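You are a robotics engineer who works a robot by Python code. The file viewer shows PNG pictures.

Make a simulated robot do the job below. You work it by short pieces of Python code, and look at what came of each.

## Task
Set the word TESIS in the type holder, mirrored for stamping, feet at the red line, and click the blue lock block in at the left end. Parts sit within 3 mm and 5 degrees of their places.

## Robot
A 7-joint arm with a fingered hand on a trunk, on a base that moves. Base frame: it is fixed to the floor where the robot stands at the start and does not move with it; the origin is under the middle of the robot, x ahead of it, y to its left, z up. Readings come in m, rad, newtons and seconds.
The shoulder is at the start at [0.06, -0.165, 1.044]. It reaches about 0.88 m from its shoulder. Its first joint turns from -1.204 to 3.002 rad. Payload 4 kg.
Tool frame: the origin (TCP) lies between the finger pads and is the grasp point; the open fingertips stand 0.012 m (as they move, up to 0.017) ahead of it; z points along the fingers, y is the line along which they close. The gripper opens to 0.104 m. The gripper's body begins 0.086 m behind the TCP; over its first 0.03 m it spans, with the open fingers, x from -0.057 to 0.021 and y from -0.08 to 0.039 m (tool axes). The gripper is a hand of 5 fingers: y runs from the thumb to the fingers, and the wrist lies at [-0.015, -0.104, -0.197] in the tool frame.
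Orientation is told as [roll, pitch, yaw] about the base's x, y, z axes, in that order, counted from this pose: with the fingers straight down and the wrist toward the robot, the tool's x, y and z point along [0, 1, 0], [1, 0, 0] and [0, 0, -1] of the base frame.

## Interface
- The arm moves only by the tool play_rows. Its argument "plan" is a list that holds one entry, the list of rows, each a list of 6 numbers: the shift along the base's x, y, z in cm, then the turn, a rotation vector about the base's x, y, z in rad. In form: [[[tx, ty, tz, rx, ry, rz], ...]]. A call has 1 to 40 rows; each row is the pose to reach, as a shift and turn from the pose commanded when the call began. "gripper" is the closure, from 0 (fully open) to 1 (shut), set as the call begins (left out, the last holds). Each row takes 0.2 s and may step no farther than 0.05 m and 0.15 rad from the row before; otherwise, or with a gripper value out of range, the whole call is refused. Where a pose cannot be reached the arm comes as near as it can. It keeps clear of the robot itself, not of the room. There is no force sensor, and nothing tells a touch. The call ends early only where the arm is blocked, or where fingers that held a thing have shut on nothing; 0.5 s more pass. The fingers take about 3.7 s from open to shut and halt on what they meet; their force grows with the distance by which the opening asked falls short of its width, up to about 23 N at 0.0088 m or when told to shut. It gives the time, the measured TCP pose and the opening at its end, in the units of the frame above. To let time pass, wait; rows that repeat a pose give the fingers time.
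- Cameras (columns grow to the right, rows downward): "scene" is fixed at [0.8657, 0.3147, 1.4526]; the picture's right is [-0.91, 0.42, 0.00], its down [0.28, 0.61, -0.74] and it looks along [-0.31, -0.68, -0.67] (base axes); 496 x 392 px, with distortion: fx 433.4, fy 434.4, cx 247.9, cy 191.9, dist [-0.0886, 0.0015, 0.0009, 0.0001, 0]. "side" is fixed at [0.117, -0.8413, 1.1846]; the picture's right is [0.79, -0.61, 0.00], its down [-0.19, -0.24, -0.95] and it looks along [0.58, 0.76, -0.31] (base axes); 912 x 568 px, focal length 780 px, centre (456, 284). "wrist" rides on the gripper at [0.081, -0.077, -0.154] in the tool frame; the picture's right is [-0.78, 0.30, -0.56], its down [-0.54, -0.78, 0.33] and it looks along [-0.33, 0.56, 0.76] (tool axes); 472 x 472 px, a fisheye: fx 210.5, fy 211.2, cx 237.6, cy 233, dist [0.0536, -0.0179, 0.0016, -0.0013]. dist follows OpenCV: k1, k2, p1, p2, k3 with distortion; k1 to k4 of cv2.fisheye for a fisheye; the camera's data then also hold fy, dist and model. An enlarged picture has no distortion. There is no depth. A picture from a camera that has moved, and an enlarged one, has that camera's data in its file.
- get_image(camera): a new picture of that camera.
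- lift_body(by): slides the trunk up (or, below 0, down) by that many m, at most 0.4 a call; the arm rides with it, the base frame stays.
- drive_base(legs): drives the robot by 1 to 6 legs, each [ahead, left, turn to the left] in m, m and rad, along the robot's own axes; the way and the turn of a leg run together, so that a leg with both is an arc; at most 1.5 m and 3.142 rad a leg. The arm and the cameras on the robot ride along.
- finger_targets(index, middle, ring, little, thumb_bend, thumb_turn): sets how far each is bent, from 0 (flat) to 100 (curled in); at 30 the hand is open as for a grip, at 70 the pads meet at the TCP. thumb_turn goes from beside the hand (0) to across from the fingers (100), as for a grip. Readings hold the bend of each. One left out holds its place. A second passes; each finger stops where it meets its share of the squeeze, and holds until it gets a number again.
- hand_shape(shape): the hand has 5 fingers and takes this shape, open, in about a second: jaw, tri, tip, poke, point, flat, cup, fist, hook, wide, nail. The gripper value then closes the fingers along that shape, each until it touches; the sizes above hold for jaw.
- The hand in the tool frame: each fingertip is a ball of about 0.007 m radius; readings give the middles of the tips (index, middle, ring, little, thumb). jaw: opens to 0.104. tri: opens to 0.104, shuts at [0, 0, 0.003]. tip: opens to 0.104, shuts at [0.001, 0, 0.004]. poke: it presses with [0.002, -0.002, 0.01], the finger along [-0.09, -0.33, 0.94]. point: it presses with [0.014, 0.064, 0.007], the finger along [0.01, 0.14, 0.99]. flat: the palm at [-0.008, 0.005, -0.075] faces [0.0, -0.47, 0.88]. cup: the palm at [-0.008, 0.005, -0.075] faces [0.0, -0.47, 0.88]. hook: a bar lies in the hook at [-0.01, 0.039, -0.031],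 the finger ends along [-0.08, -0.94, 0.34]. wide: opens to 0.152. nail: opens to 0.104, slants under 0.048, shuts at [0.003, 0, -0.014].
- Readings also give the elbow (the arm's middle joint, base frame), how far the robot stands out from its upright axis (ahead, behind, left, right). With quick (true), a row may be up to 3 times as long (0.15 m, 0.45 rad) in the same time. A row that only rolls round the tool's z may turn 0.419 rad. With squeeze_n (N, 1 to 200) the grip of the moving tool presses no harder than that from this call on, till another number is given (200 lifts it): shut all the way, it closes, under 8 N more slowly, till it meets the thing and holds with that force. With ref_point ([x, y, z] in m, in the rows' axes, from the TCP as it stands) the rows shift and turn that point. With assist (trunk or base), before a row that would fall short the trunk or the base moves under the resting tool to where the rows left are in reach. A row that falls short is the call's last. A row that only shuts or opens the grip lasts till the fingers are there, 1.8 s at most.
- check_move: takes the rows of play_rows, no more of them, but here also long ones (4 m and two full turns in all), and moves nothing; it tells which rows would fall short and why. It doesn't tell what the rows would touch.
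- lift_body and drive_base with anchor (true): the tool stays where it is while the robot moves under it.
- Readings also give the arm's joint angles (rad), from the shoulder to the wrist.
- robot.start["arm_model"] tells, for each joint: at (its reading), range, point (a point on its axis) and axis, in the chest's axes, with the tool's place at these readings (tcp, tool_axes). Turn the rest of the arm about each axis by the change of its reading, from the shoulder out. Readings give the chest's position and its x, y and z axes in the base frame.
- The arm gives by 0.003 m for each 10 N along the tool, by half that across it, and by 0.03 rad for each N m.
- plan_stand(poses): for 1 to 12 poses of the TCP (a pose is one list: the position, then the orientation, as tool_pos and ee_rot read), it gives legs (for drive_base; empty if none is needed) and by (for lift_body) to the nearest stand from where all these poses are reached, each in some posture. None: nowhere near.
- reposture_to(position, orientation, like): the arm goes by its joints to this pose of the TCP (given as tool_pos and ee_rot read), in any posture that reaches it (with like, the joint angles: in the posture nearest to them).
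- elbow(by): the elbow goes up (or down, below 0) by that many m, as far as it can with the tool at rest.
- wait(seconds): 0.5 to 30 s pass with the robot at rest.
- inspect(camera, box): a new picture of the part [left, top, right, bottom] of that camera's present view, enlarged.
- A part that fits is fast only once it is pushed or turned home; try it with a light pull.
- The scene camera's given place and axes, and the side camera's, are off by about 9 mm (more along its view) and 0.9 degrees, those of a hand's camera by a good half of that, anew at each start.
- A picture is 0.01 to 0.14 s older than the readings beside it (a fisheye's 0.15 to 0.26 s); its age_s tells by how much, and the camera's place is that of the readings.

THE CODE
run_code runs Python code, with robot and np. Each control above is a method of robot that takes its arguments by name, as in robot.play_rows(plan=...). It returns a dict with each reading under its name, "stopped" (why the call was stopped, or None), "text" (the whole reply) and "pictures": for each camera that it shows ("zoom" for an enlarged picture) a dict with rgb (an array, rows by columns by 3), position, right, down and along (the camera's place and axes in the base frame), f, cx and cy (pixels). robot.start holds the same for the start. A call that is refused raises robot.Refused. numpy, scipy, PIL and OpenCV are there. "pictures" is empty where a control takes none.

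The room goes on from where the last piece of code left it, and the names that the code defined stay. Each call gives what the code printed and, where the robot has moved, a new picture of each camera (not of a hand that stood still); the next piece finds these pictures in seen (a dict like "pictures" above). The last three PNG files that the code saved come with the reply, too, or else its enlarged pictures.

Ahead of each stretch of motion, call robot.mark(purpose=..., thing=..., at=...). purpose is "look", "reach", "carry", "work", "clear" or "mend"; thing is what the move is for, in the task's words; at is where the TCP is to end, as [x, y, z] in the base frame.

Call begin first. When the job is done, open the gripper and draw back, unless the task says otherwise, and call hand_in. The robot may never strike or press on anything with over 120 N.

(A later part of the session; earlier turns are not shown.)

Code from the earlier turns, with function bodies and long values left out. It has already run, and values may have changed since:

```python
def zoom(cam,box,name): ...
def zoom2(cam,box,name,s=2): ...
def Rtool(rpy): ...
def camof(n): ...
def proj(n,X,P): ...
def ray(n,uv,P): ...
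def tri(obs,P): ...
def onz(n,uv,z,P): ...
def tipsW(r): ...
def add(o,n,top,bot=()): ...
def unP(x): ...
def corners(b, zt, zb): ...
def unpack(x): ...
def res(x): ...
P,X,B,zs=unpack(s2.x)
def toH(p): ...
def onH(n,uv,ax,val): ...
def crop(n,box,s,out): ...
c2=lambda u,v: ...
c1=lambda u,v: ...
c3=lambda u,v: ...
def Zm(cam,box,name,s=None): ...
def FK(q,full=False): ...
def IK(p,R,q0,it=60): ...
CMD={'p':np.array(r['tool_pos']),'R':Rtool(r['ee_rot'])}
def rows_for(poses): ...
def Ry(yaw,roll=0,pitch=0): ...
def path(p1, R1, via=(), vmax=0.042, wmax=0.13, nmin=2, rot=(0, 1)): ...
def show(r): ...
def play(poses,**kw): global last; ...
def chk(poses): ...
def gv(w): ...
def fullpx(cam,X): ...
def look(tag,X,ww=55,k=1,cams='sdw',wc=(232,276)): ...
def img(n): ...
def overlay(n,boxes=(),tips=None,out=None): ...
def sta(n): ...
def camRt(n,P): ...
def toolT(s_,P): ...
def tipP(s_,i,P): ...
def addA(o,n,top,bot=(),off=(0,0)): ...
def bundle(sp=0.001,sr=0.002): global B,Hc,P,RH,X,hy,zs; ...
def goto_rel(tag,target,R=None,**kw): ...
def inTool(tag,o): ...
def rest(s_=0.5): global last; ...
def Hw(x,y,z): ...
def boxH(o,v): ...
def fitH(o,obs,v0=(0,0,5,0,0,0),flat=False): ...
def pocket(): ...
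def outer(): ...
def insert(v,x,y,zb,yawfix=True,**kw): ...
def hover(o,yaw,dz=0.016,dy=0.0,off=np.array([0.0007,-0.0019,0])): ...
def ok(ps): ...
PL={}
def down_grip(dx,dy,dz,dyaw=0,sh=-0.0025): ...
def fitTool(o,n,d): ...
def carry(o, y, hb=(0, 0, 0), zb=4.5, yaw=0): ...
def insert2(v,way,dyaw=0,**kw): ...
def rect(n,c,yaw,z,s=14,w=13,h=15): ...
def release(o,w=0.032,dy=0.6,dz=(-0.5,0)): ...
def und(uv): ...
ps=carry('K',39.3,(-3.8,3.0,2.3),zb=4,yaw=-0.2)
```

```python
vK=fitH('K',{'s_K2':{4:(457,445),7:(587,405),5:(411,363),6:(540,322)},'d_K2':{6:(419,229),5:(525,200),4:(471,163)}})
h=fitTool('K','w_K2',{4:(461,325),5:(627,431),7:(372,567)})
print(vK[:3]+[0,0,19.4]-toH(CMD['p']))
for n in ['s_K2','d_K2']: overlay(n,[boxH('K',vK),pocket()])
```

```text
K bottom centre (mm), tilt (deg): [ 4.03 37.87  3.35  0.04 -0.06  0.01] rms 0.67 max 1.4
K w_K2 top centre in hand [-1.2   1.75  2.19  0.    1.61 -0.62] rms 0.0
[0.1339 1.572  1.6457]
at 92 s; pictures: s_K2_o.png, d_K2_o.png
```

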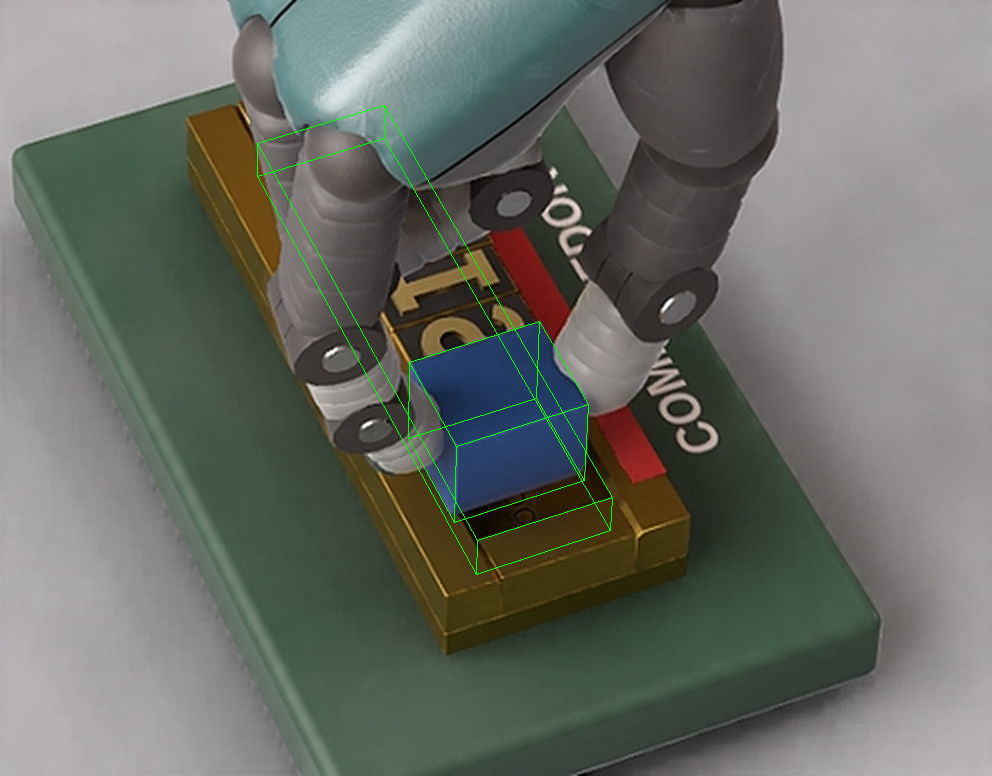

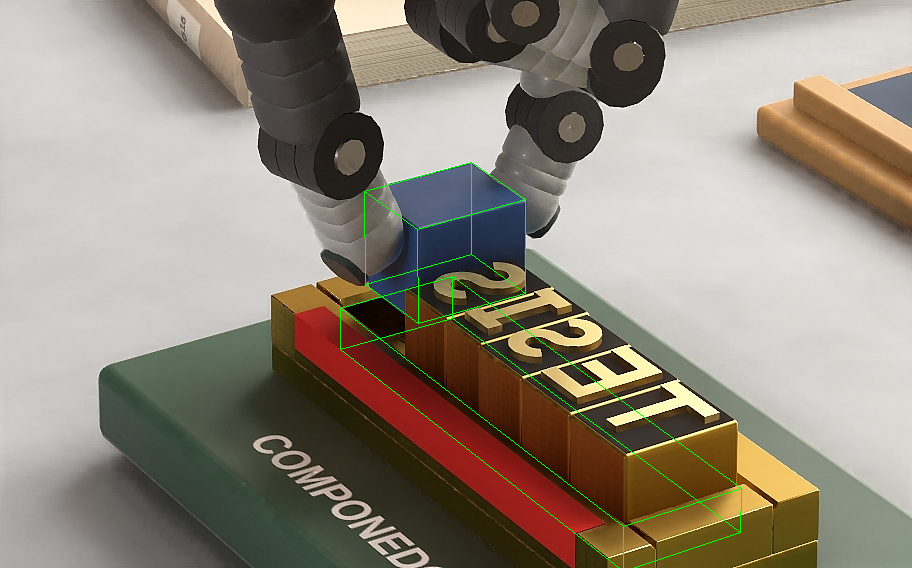

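```python
r=insert2(vK,[(2,38.2,2.8),(0.6,38.4,1.8)]); rest()
look('K3',Hw(0,28,10),ww=45,cams='sd')
```

```text
stopped None | pos [0.5773, -0.1803, 0.7971] err mm [0.028  2.0651 1.6613] rot [-0.17  0.23 -3.55] gap 0.0184 tips [0.0006, 0.0161, 0.0044] [0.0015, -0.018, 0.0027] q [-0.44, 0.822, -0.061, 2.243, 0.302, -1.065, 0.674]
stopped None | pos [0.5772, -0.1805, 0.7969] err mm [-0.072   1.8651  1.4613] rot [-0.17  0.23 -3.55] gap 0.0184 tips [0.0006, 0.0161, 0.0044] [0.0015, -0.018, 0.0027] q [-0.44, 0.822, -0.061, 2.243, 0.302, -1.066, 0.674]
at 93 s; pictures: scene, wrist, side, s_K3.png, d_K3.png
```

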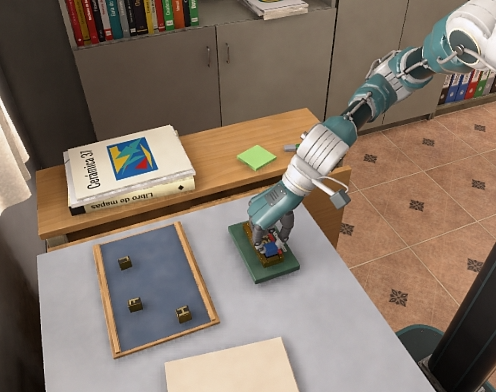

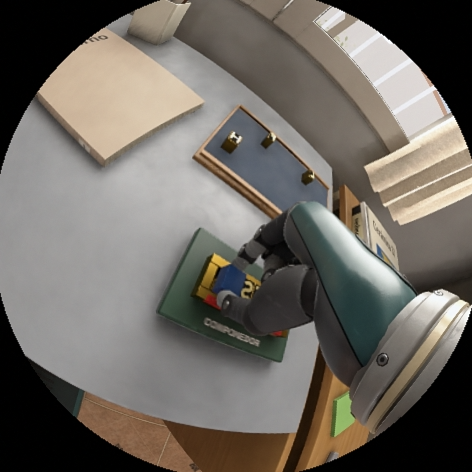

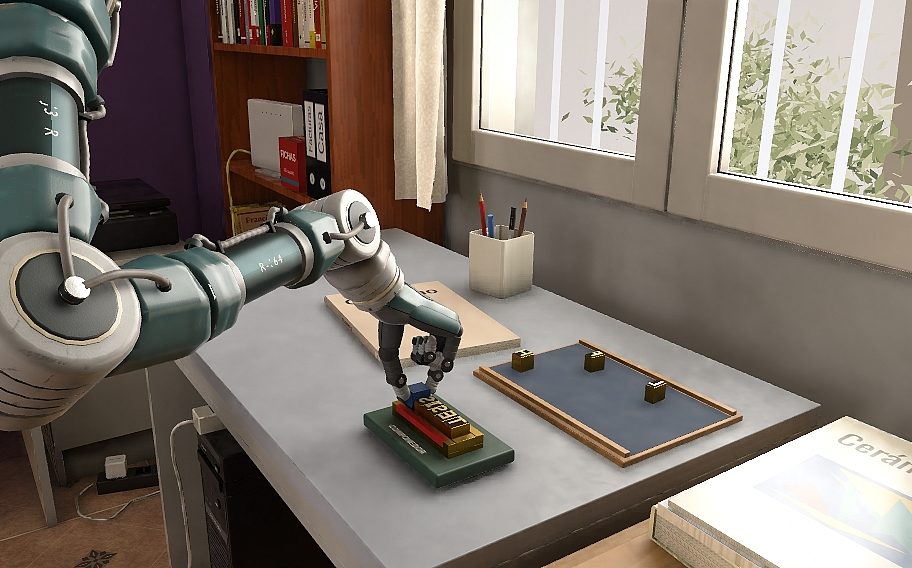

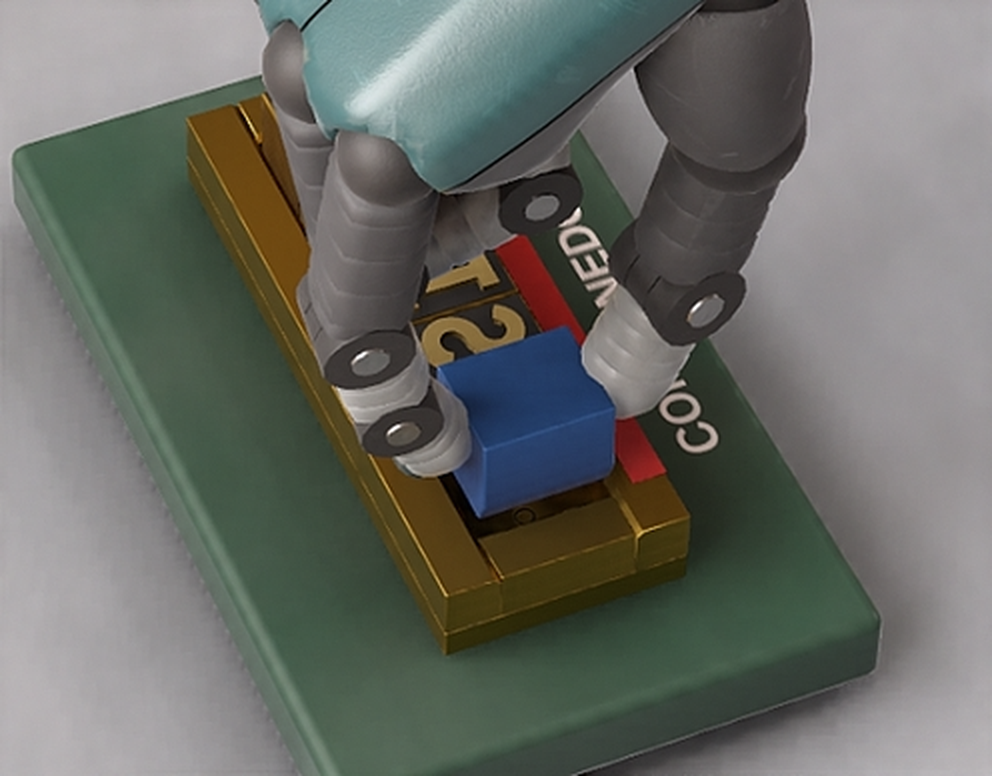

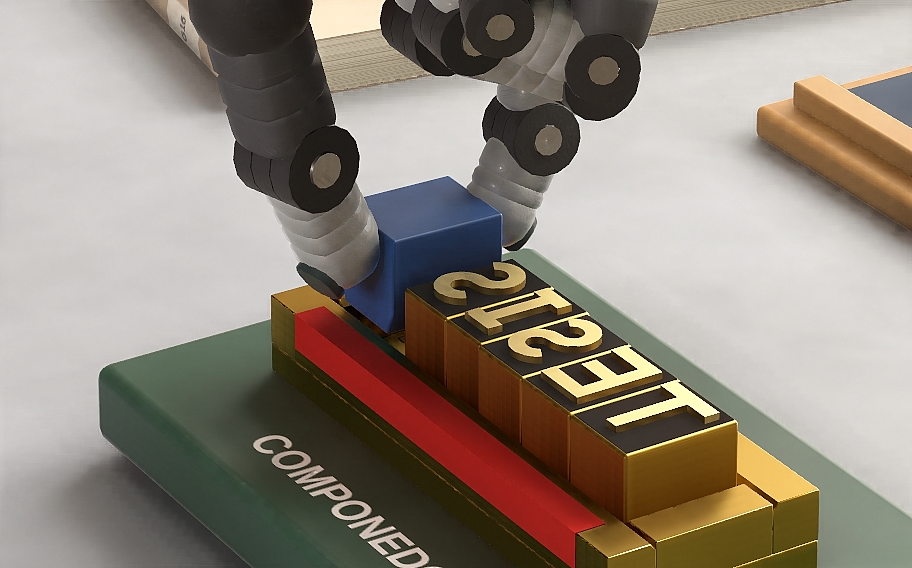

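```python
vK=fitH('K',{'s_K3':{4:(484,449),7:(614,409),5:(437,367),6:(566,325)},'d_K3':{6:(394,242),5:(501,213),4:(448,176)}})
if abs(vK[0])<1.5:
    r=insert2(vK,[(0.0,38.4,0.5),(0.1,38.4,-1.5),(0.1,38.4,-4),(0.1,38.4,-6.3)]); rest()
    look('K4',Hw(0,28,10),ww=45)
```

```text
K bottom centre (mm), tilt (deg): [-0.57 38.76  1.44 -0.2   0.19 -0.05] rms 0.62 max 1.3
stopped None | pos [0.578, -0.1807, 0.7885] err mm [0.0792 2.0681 0.8   ] rot [-0.17  0.23 -3.55] gap 0.0184 tips [0.0005, 0.0168, 0.0045] [0.0005, -0.0171, 0.0032] q [-0.438, 0.812, -0.072, 2.224, 0.288, -1.047, 0.668]
stopped None | pos [0.5779, -0.1807, 0.7885] err mm [-0.0208  2.0681  0.8   ] rot [-0.17  0.23 -3.55] gap 0.0184 tips [0.0005, 0.0168, 0.0045] [0.0005, -0.0171, 0.0032] q [-0.438, 0.812, -0.072, 2.224, 0.288, -1.047, 0.668]
at 95 s; pictures: scene, wrist, side, s_K4.png, d_K4.png, w_K4.png
```

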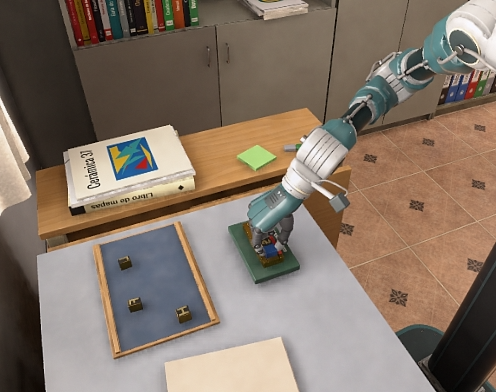

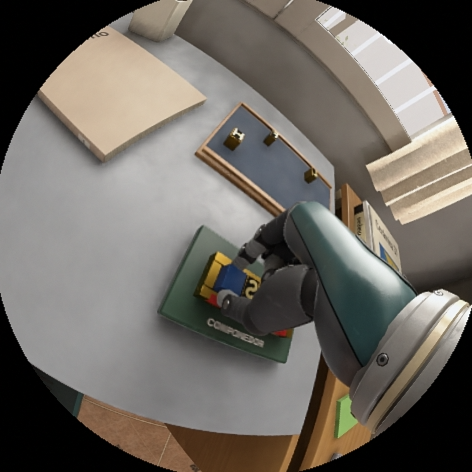

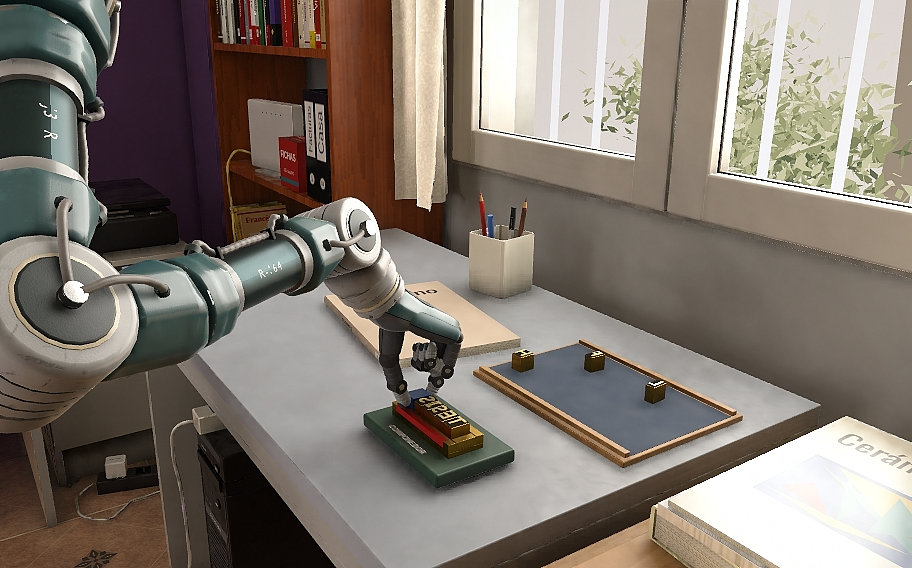

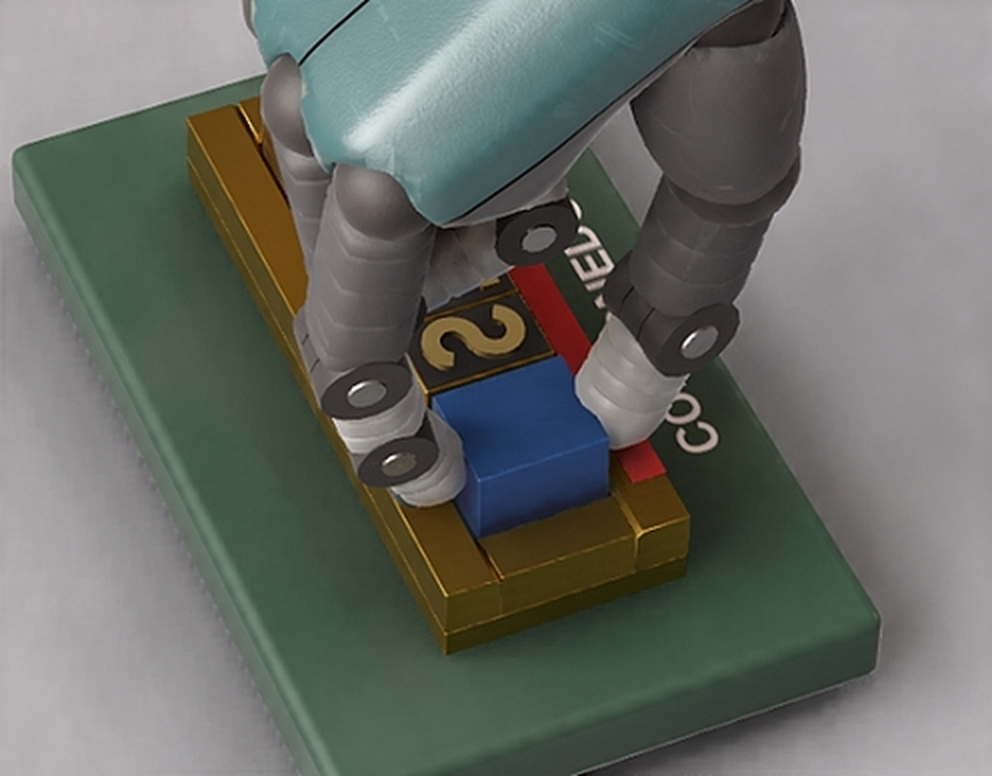

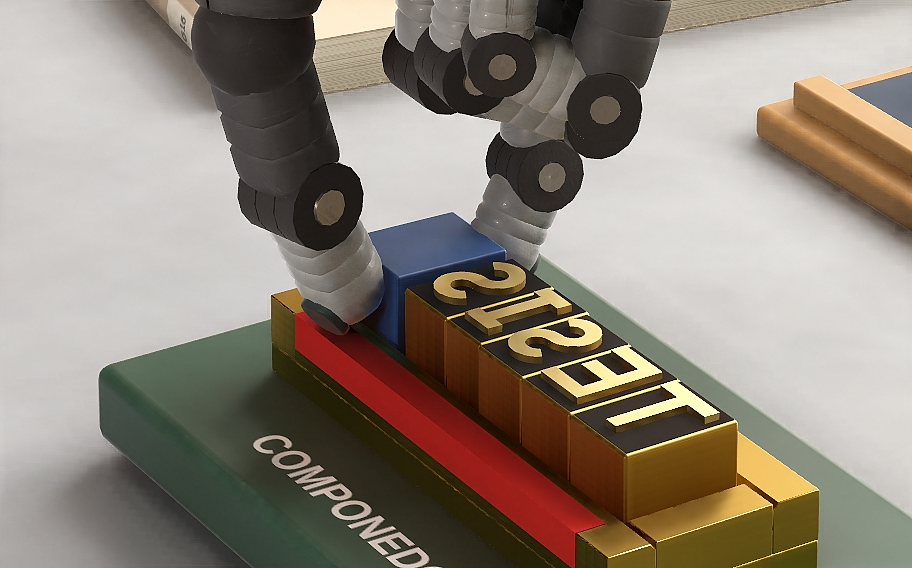

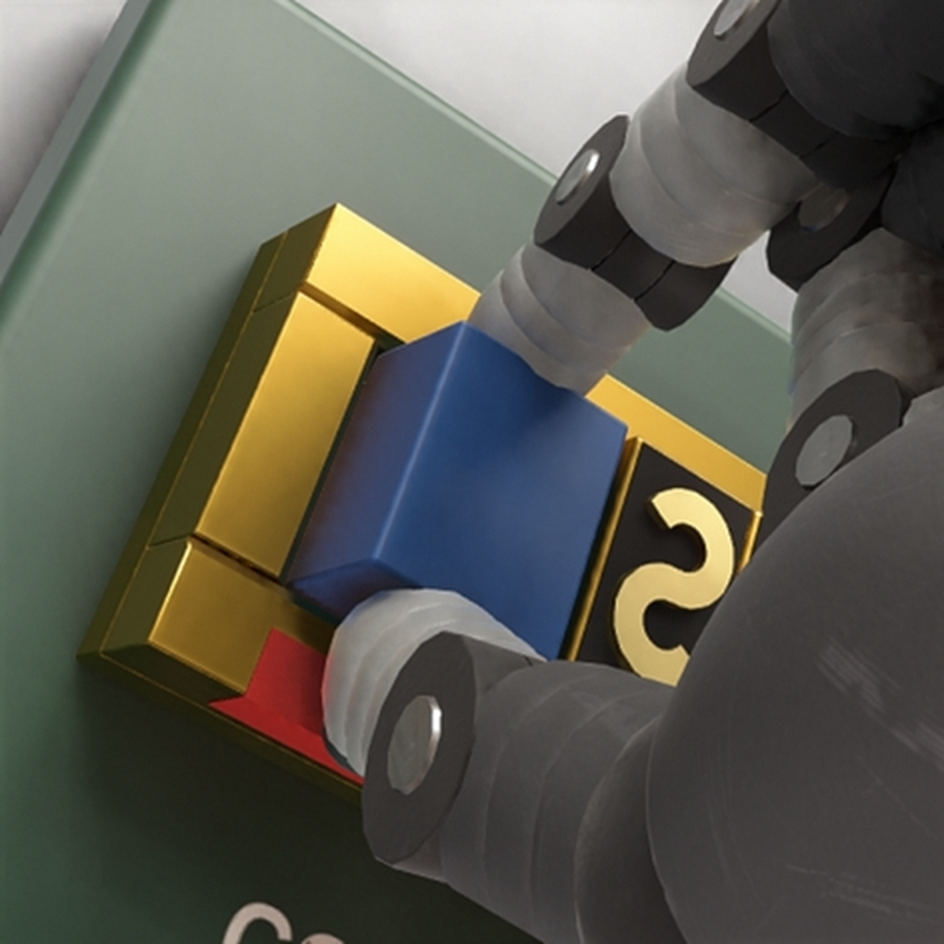

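```python
v=fitH('K',{'s_K4':{4:(480,480),7:(609,440),5:(433,398),6:(562,357)},'d_K4':{6:(399,279),5:(506,249),4:(453,212)}})
print(toH(CMD['p']))
r=release('K',w=0.030,dy=0,dz=(0.8,1.8))
r=play([(CMD['p']+[0,0,z],CMD['R']) for z in (0.005,0.011,0.014)])
look('K5',Hw(0,28,10),ww=45)
```

```text
K bottom centre (mm), tilt (deg): [ 0.19 38.66 -6.26 -0.16 -0.03 -0.08] rms 0.68 max 1.3
[ 1.1393 36.4672 11.8157]
stopped None | pos [0.5774, -0.1814, 0.7908] err mm [-0.5208  1.3681  1.3   ] rot [-0.17  0.23 -3.55] gap 0.0291 tips [0.001, 0.0225, 0.0036] [-0.0001, -0.0233, 0.003] q [-0.442, 0.813, -0.068, 2.229, 0.291, -1.051, 0.67]
stopped None | pos [0.5768, -0.181, 0.805] err mm [-1.1208  1.7681  1.5   ] rot [-0.17  0.23 -3.55] gap 0.0291 tips [0.001, 0.0225, 0.0036] [-0.0001, -0.0233, 0.003] q [-0.442, 0.833, -0.045, 2.265, 0.316, -1.086, 0.675]
at 98 s; pictures: scene, wrist, side, s_K5.png, d_K5.png, w_K5.png
```

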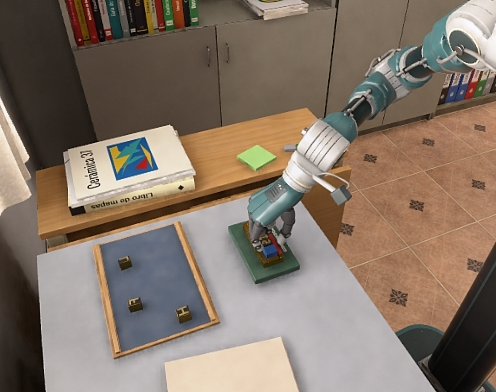

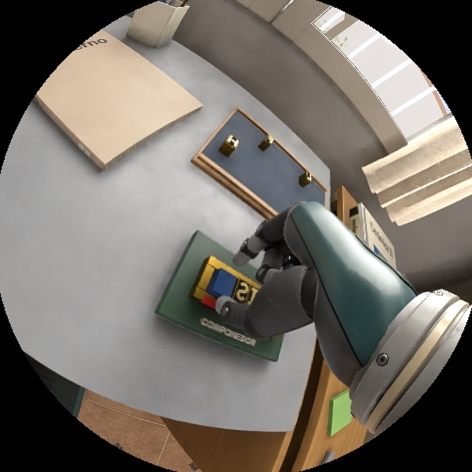

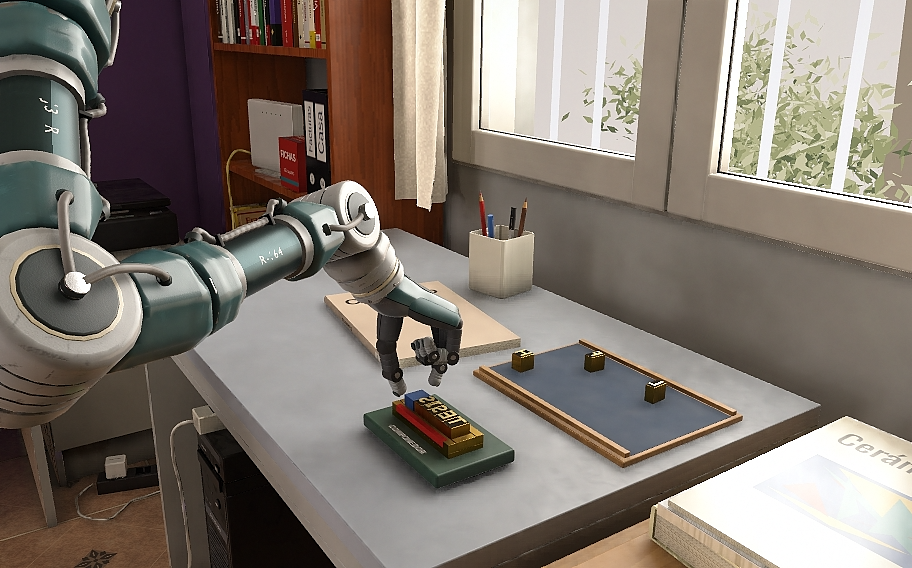

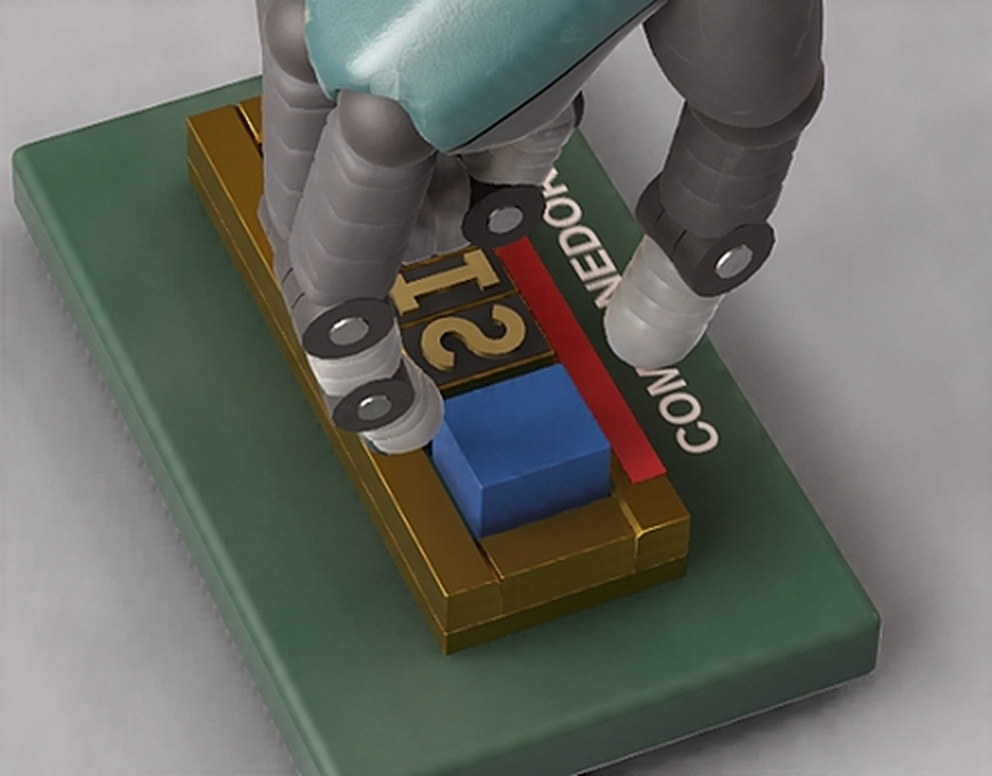

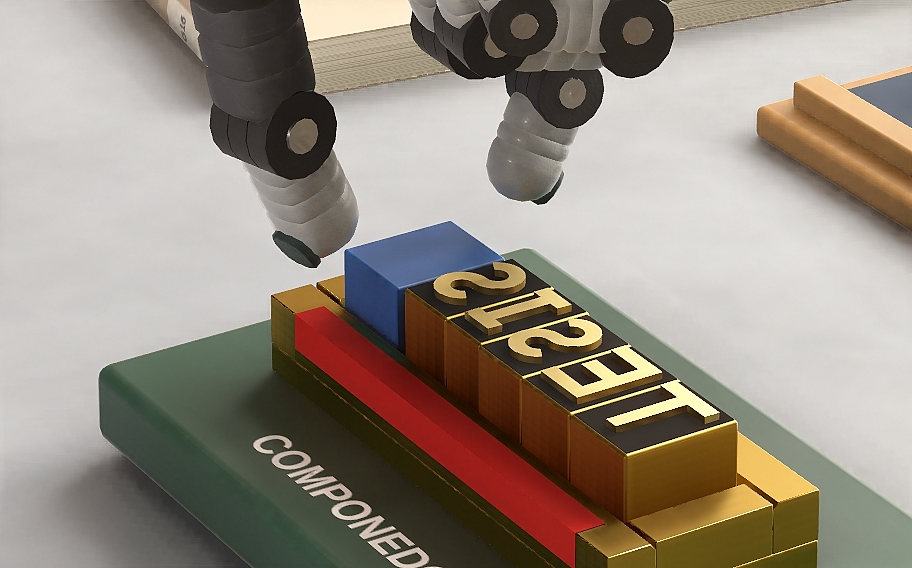

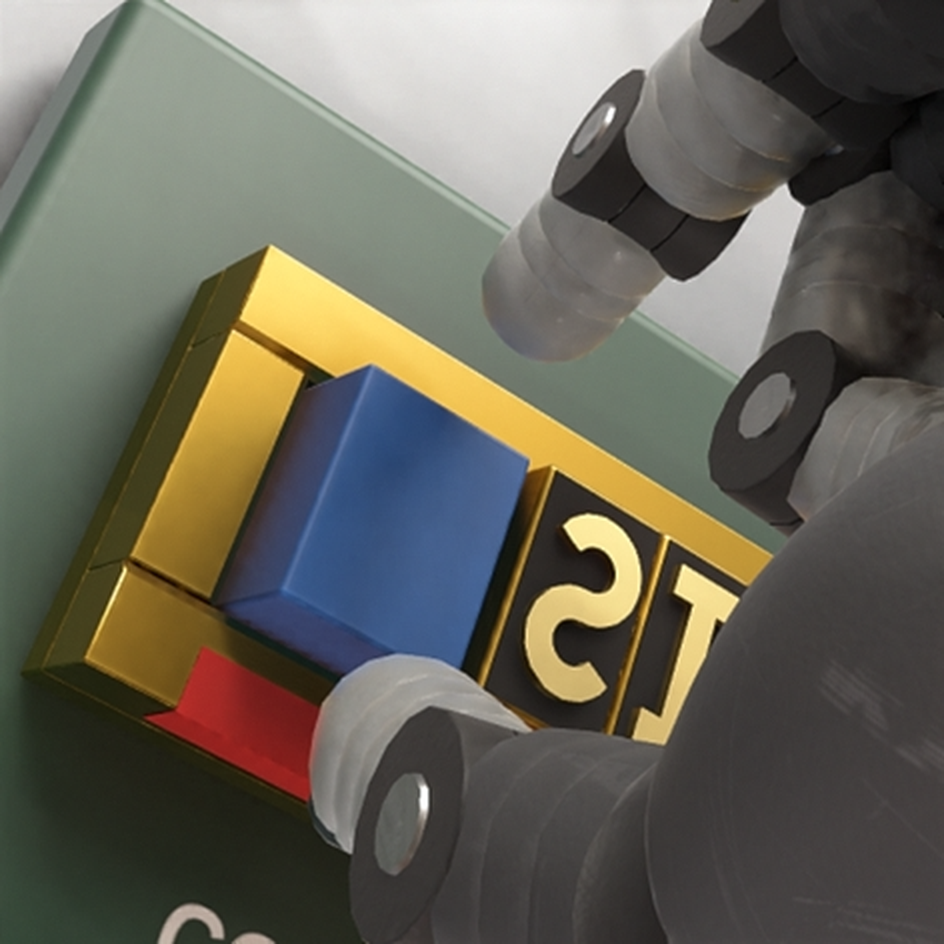

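```python
v5=fitH('K',{'s_K5':{4:(482,487),7:(611,446),6:(563,363)},'d_K5':{6:(398,289),7:(345,250),4:(451,221)}})
robot.mark(purpose='work',thing='blue lock block',at=Hw(0,38.8,22).tolist())
r=play([(Hw(1.3,36.7,27.6),CMD['R'])],gripper=1.0,squeeze_n=12)
r=play([(Hw(1.3,36.7,z),CMD['R']) for z in (25,22.5,20.5,18.5,17,16)]); rest()
look('K6',Hw(0,28,10),ww=45)
```

```text
K bottom centre (mm), tilt (deg): [-0.13 38.5  -8.1  -0.32 -0.16  0.17] rms 0.64 max 1.3
stopped None | pos [0.5769, -0.1809, 0.8049] err mm [-1.196   1.646   1.4157] rot [-0.17  0.23 -3.55] gap 0.0 tips [0.0025, 0.004, 0.004] [0.0008, -0.0068, 0.0027] q [-0.442, 0.833, -0.047, 2.264, 0.316, -1.086, 0.675]
stopped None | pos [0.5777, -0.1801, 0.7974] err mm [-0.396   2.446   5.5157] rot [-0.06  0.23 -3.55] gap 0.0 tips [0.0025, 0.0026, 0.0041] [-0.0007, -0.0072, 0.0026] q [-0.438, 0.82, -0.059, 2.243, 0.305, -1.066, 0.67]
stopped None | pos [0.5777, -0.1801, 0.7974] err mm [-0.396   2.446   5.5157] rot [-0.06  0.23 -3.55] gap 0.0 tips [0.0025, 0.0026, 0.0041] [-0.0007, -0.0072, 0.0026] q [-0.438, 0.82, -0.059, 2.243, 0.307, -1.066, 0.67]
at 101 s; pictures: scene, wrist, side, s_K6.png, d_K6.png, w_K6.png
```

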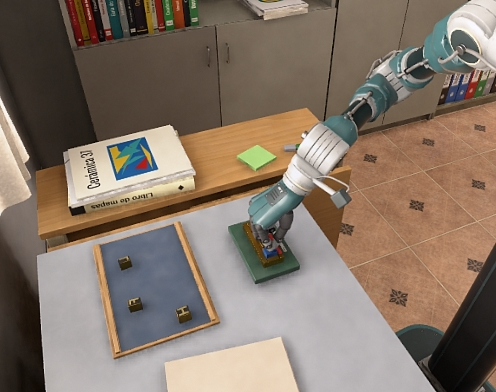

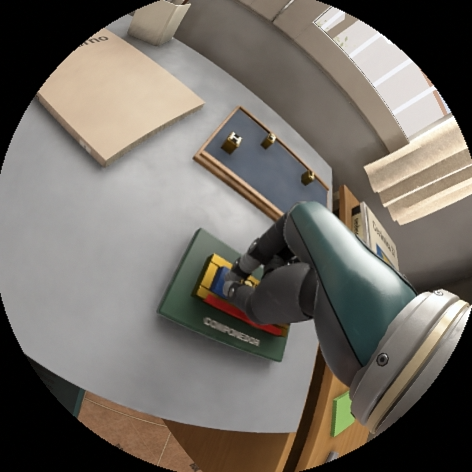

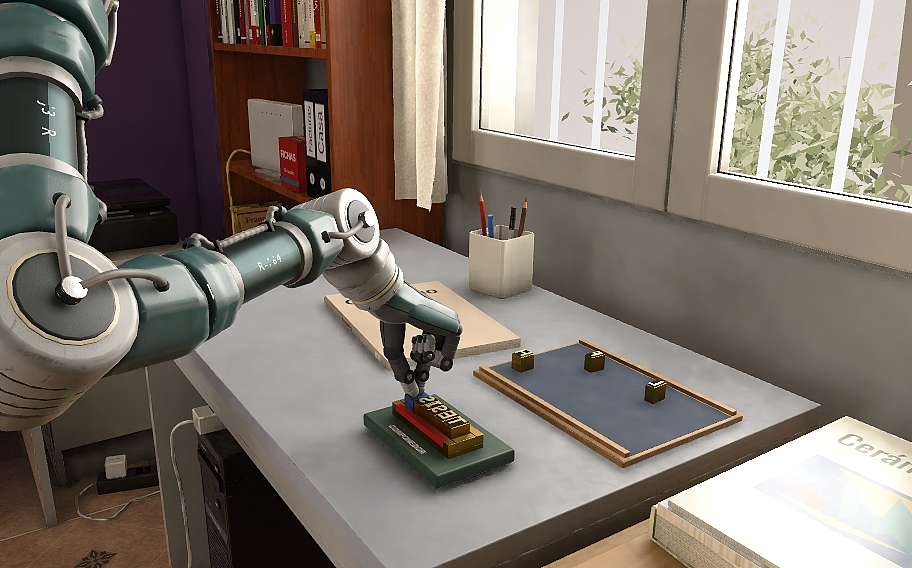

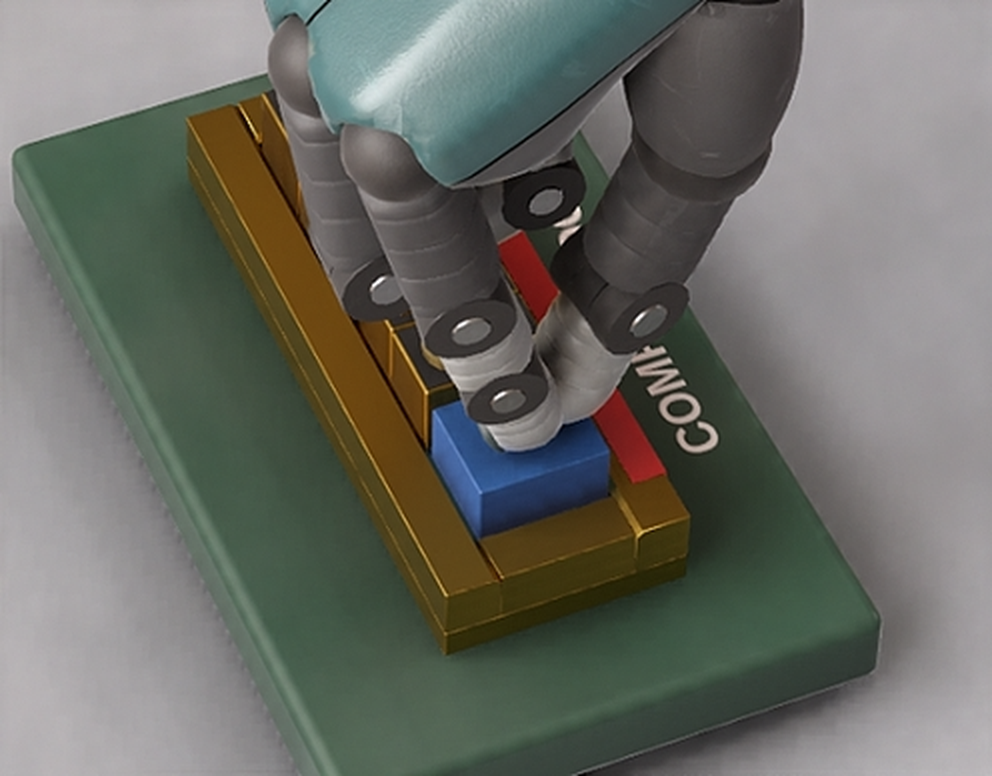

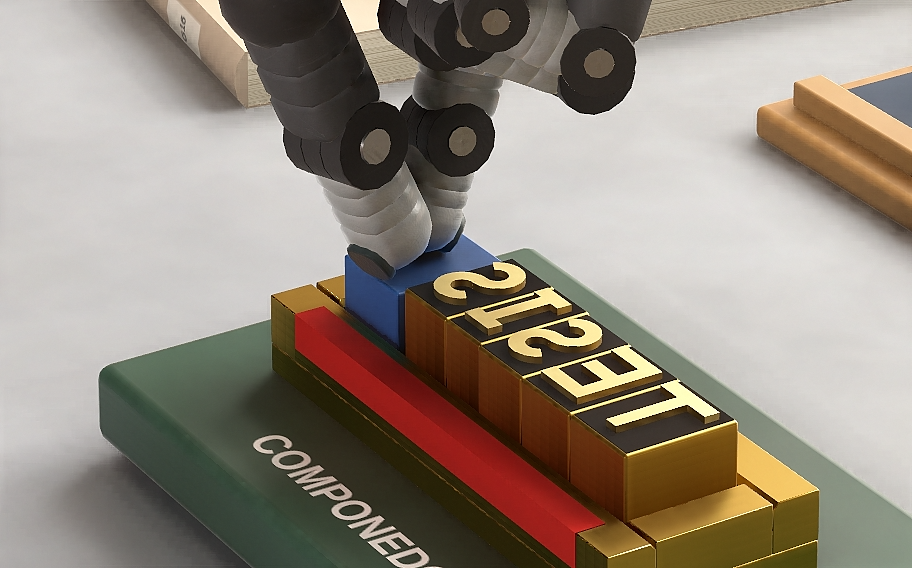

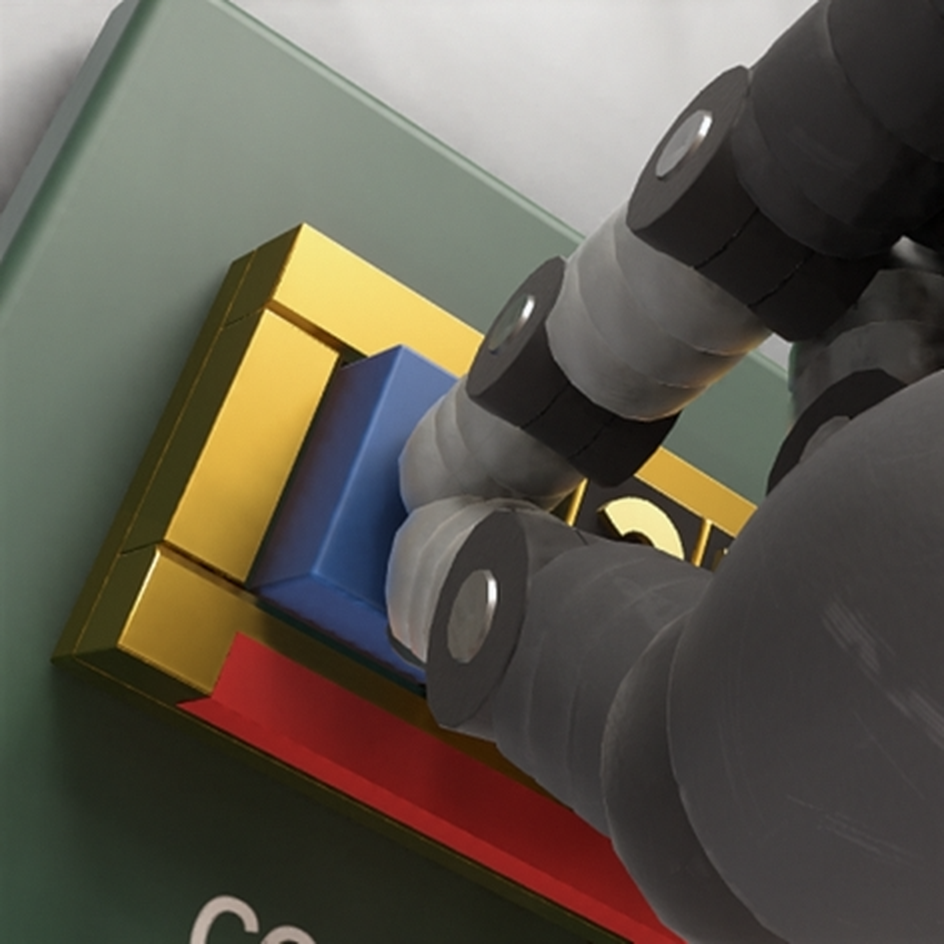

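```python
v6=fitH('K',{'s_K6':{4:(481,493),7:(610,451),5:(433,410)},'d_K6':{6:(398,294),7:(346,255)}})
r=play([(Hw(1.5,36.7,z),CMD['R']) for z in (14.5,13.5,13.5,19,24,26)])
r=play([(Hw(1.5,36.7,26),CMD['R'])],gripper=gv(0.031))
look('K7',Hw(0,28,10),ww=45)
```

```text
K bottom centre (mm), tilt (deg): [ 0.27 38.89 -9.18  0.02 -0.45  0.69] rms 0.46 max 1.4
stopped None | pos [0.578, -0.1815, 0.802] err mm [-0.2956  1.0587  0.1157] rot [-0.17  0.23 -3.55] gap 0.0 tips [0.0025, 0.0026, 0.0041] [-0.001, -0.0066, 0.0018] q [-0.44, 0.826, -0.051, 2.26, 0.311, -1.082, 0.674]
stopped None | pos [0.5777, -0.1816, 0.8019] err mm [-0.5956  0.9587  0.0157] rot [-0.17  0.23 -3.55] gap 0.0344 tips [-0.0005, 0.0219, 0.0039] [0.0, -0.0241, 0.0031] q [-0.44, 0.826, -0.051, 2.26, 0.311, -1.082, 0.674]
at 104 s; pictures: scene, wrist, side, s_K7.png, d_K7.png, w_K7.png
```

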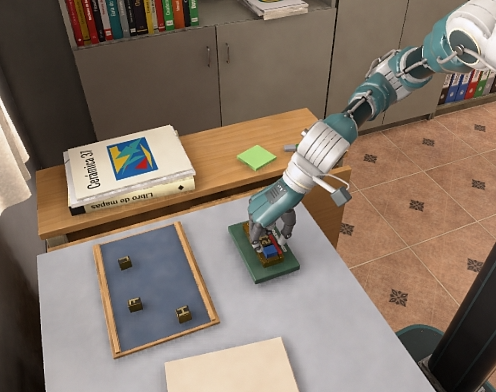

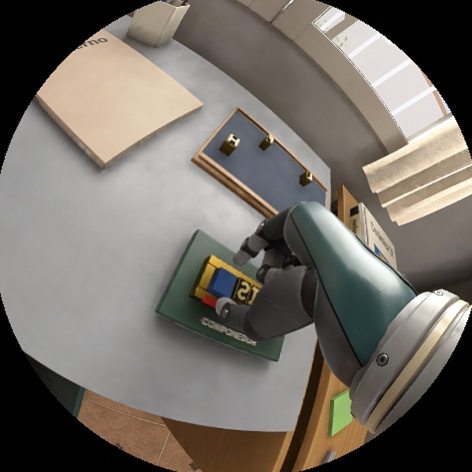

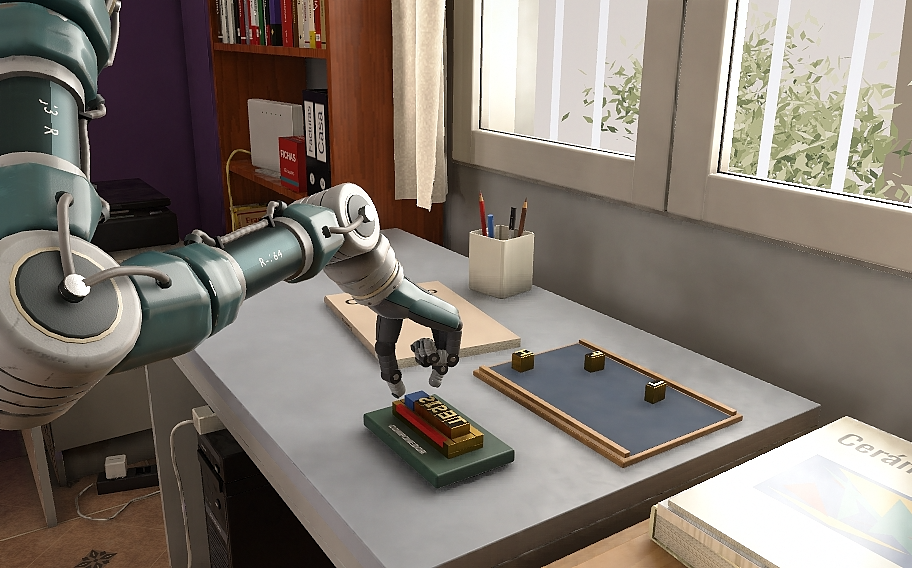

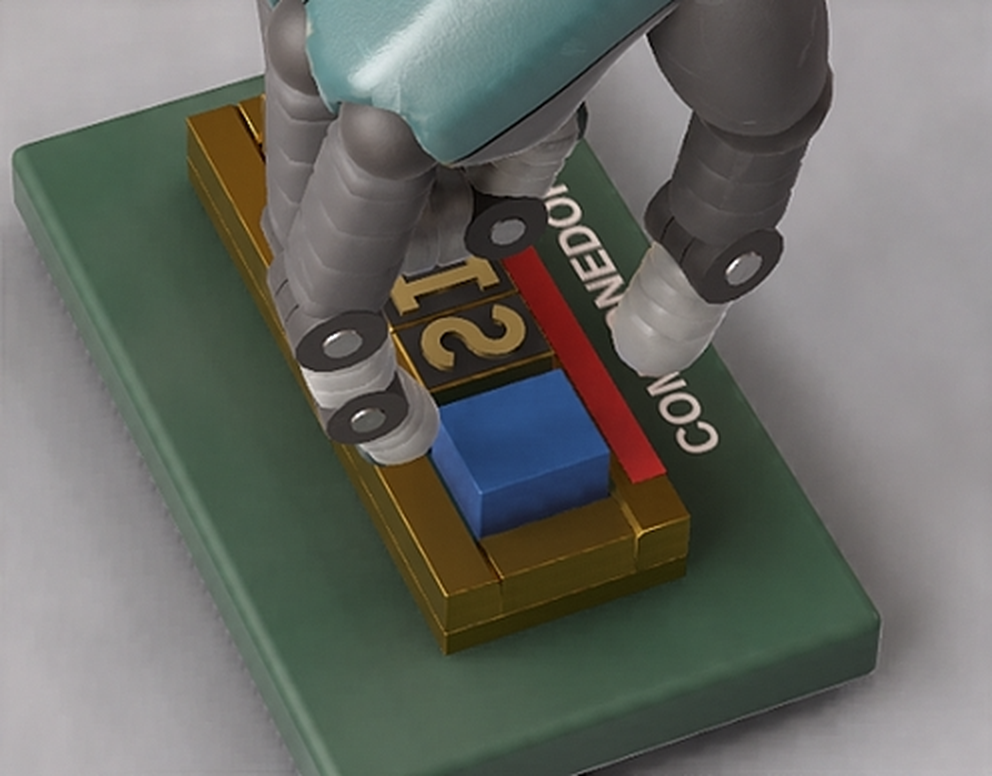

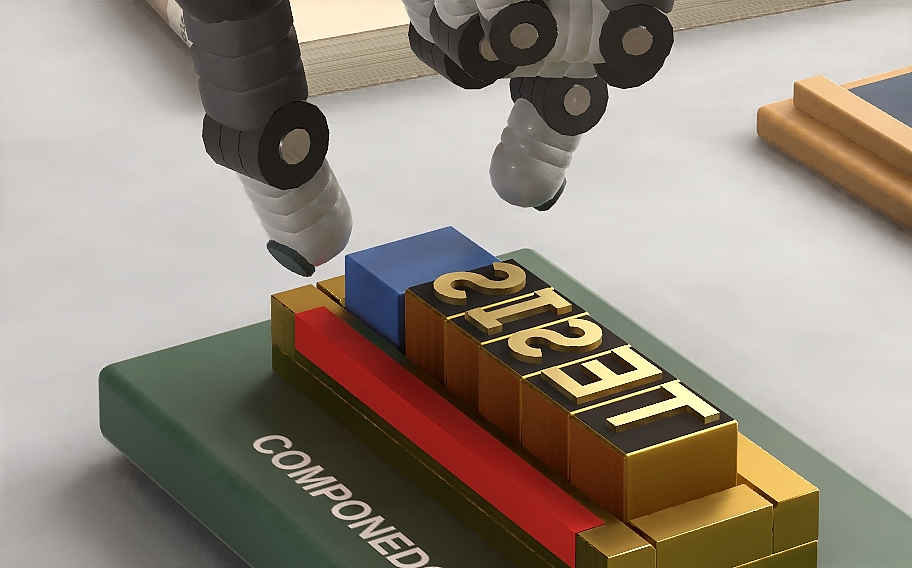

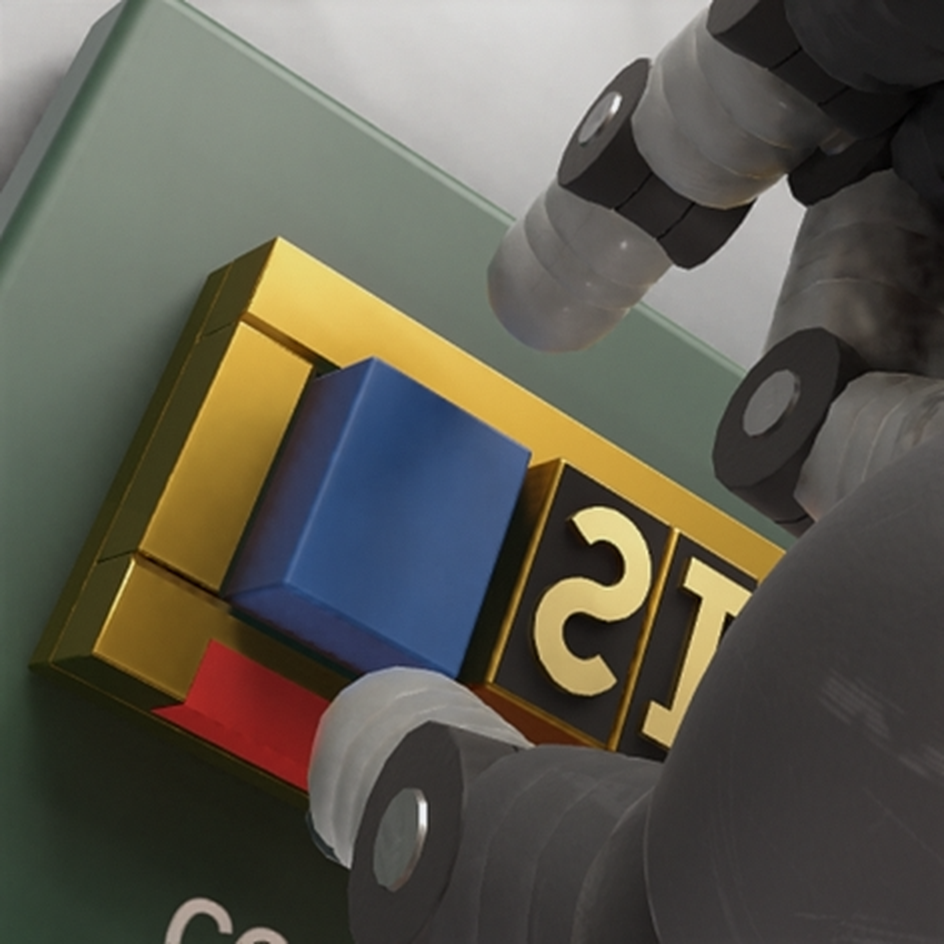

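```python
v7=fitH('K',{'s_K7':{4:(481,493),7:(610,451),6:(563,368)},'d_K7':{6:(398,294),7:(346,255),4:(451,226)}})
robot.mark(purpose='work',thing='blue lock block',at=Hw(0,38.8,13).tolist())
r=play([(Hw(1.6,36.7,z),CMD['R']) for z in (22,16.5,13,11.8)])
r=play([(CMD['p'],CMD['R'])],gripper=1.0,squeeze_n=2.5)
look('K8',Hw(0,28,10),cams='d')
r=play([(Hw(1.6,36.7,z),CMD['R']) for z in (13,14.2)]); rest()
look('K9',Hw(0,28,10),ww=45,cams='dw')
```

```text
K bottom centre (mm), tilt (deg): [-0.08 38.63 -9.26 -0.34  0.12  0.06] rms 0.71 max 1.6
stopped None | pos [0.5777, -0.1805, 0.7876] err mm [-0.6954  2.0651 -0.0843] rot [-0.17  0.23 -3.55] gap 0.0336 tips [-0.0005, 0.0219, 0.0039] [0.0001, -0.023, 0.0031] q [-0.443, 0.806, -0.07, 2.224, 0.286, -1.047, 0.665]
stopped None | pos [0.5775, -0.1806, 0.7877] err mm [-0.8954  1.9651  0.0157] rot [-0.17  0.23 -3.55] gap 0.0255 tips [-0.0003, 0.0201, 0.0029] [0.0004, -0.0176, 0.0027] q [-0.443, 0.806, -0.07, 2.224, 0.286, -1.047, 0.665]
stopped None | pos [0.5781, -0.1799, 0.7903] err mm [-0.2954  2.6651  0.2157] rot [-0.17  0.34 -3.55] gap 0.0211 tips [0.0, 0.0188, 0.004] [-0.0001, -0.0169, 0.0029] q [-0.44, 0.81, -0.068, 2.229, 0.291, -1.054, 0.667]
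stopped None | pos [0.5783, -0.1801, 0.7904] err mm [-0.0954  2.4651  0.3157] rot [-0.17  0.23 -3.55] gap 0.0224 tips [-0.0005, 0.0182, 0.0044] [-0.0001, -0.0169, 0.0029] q [-0.44, 0.81, -0.068, 2.229, 0.29, -1.054, 0.667]
at 108 s; pictures: scene, wrist, side, d_K8.png, d_K9.png, w_K9.png
```

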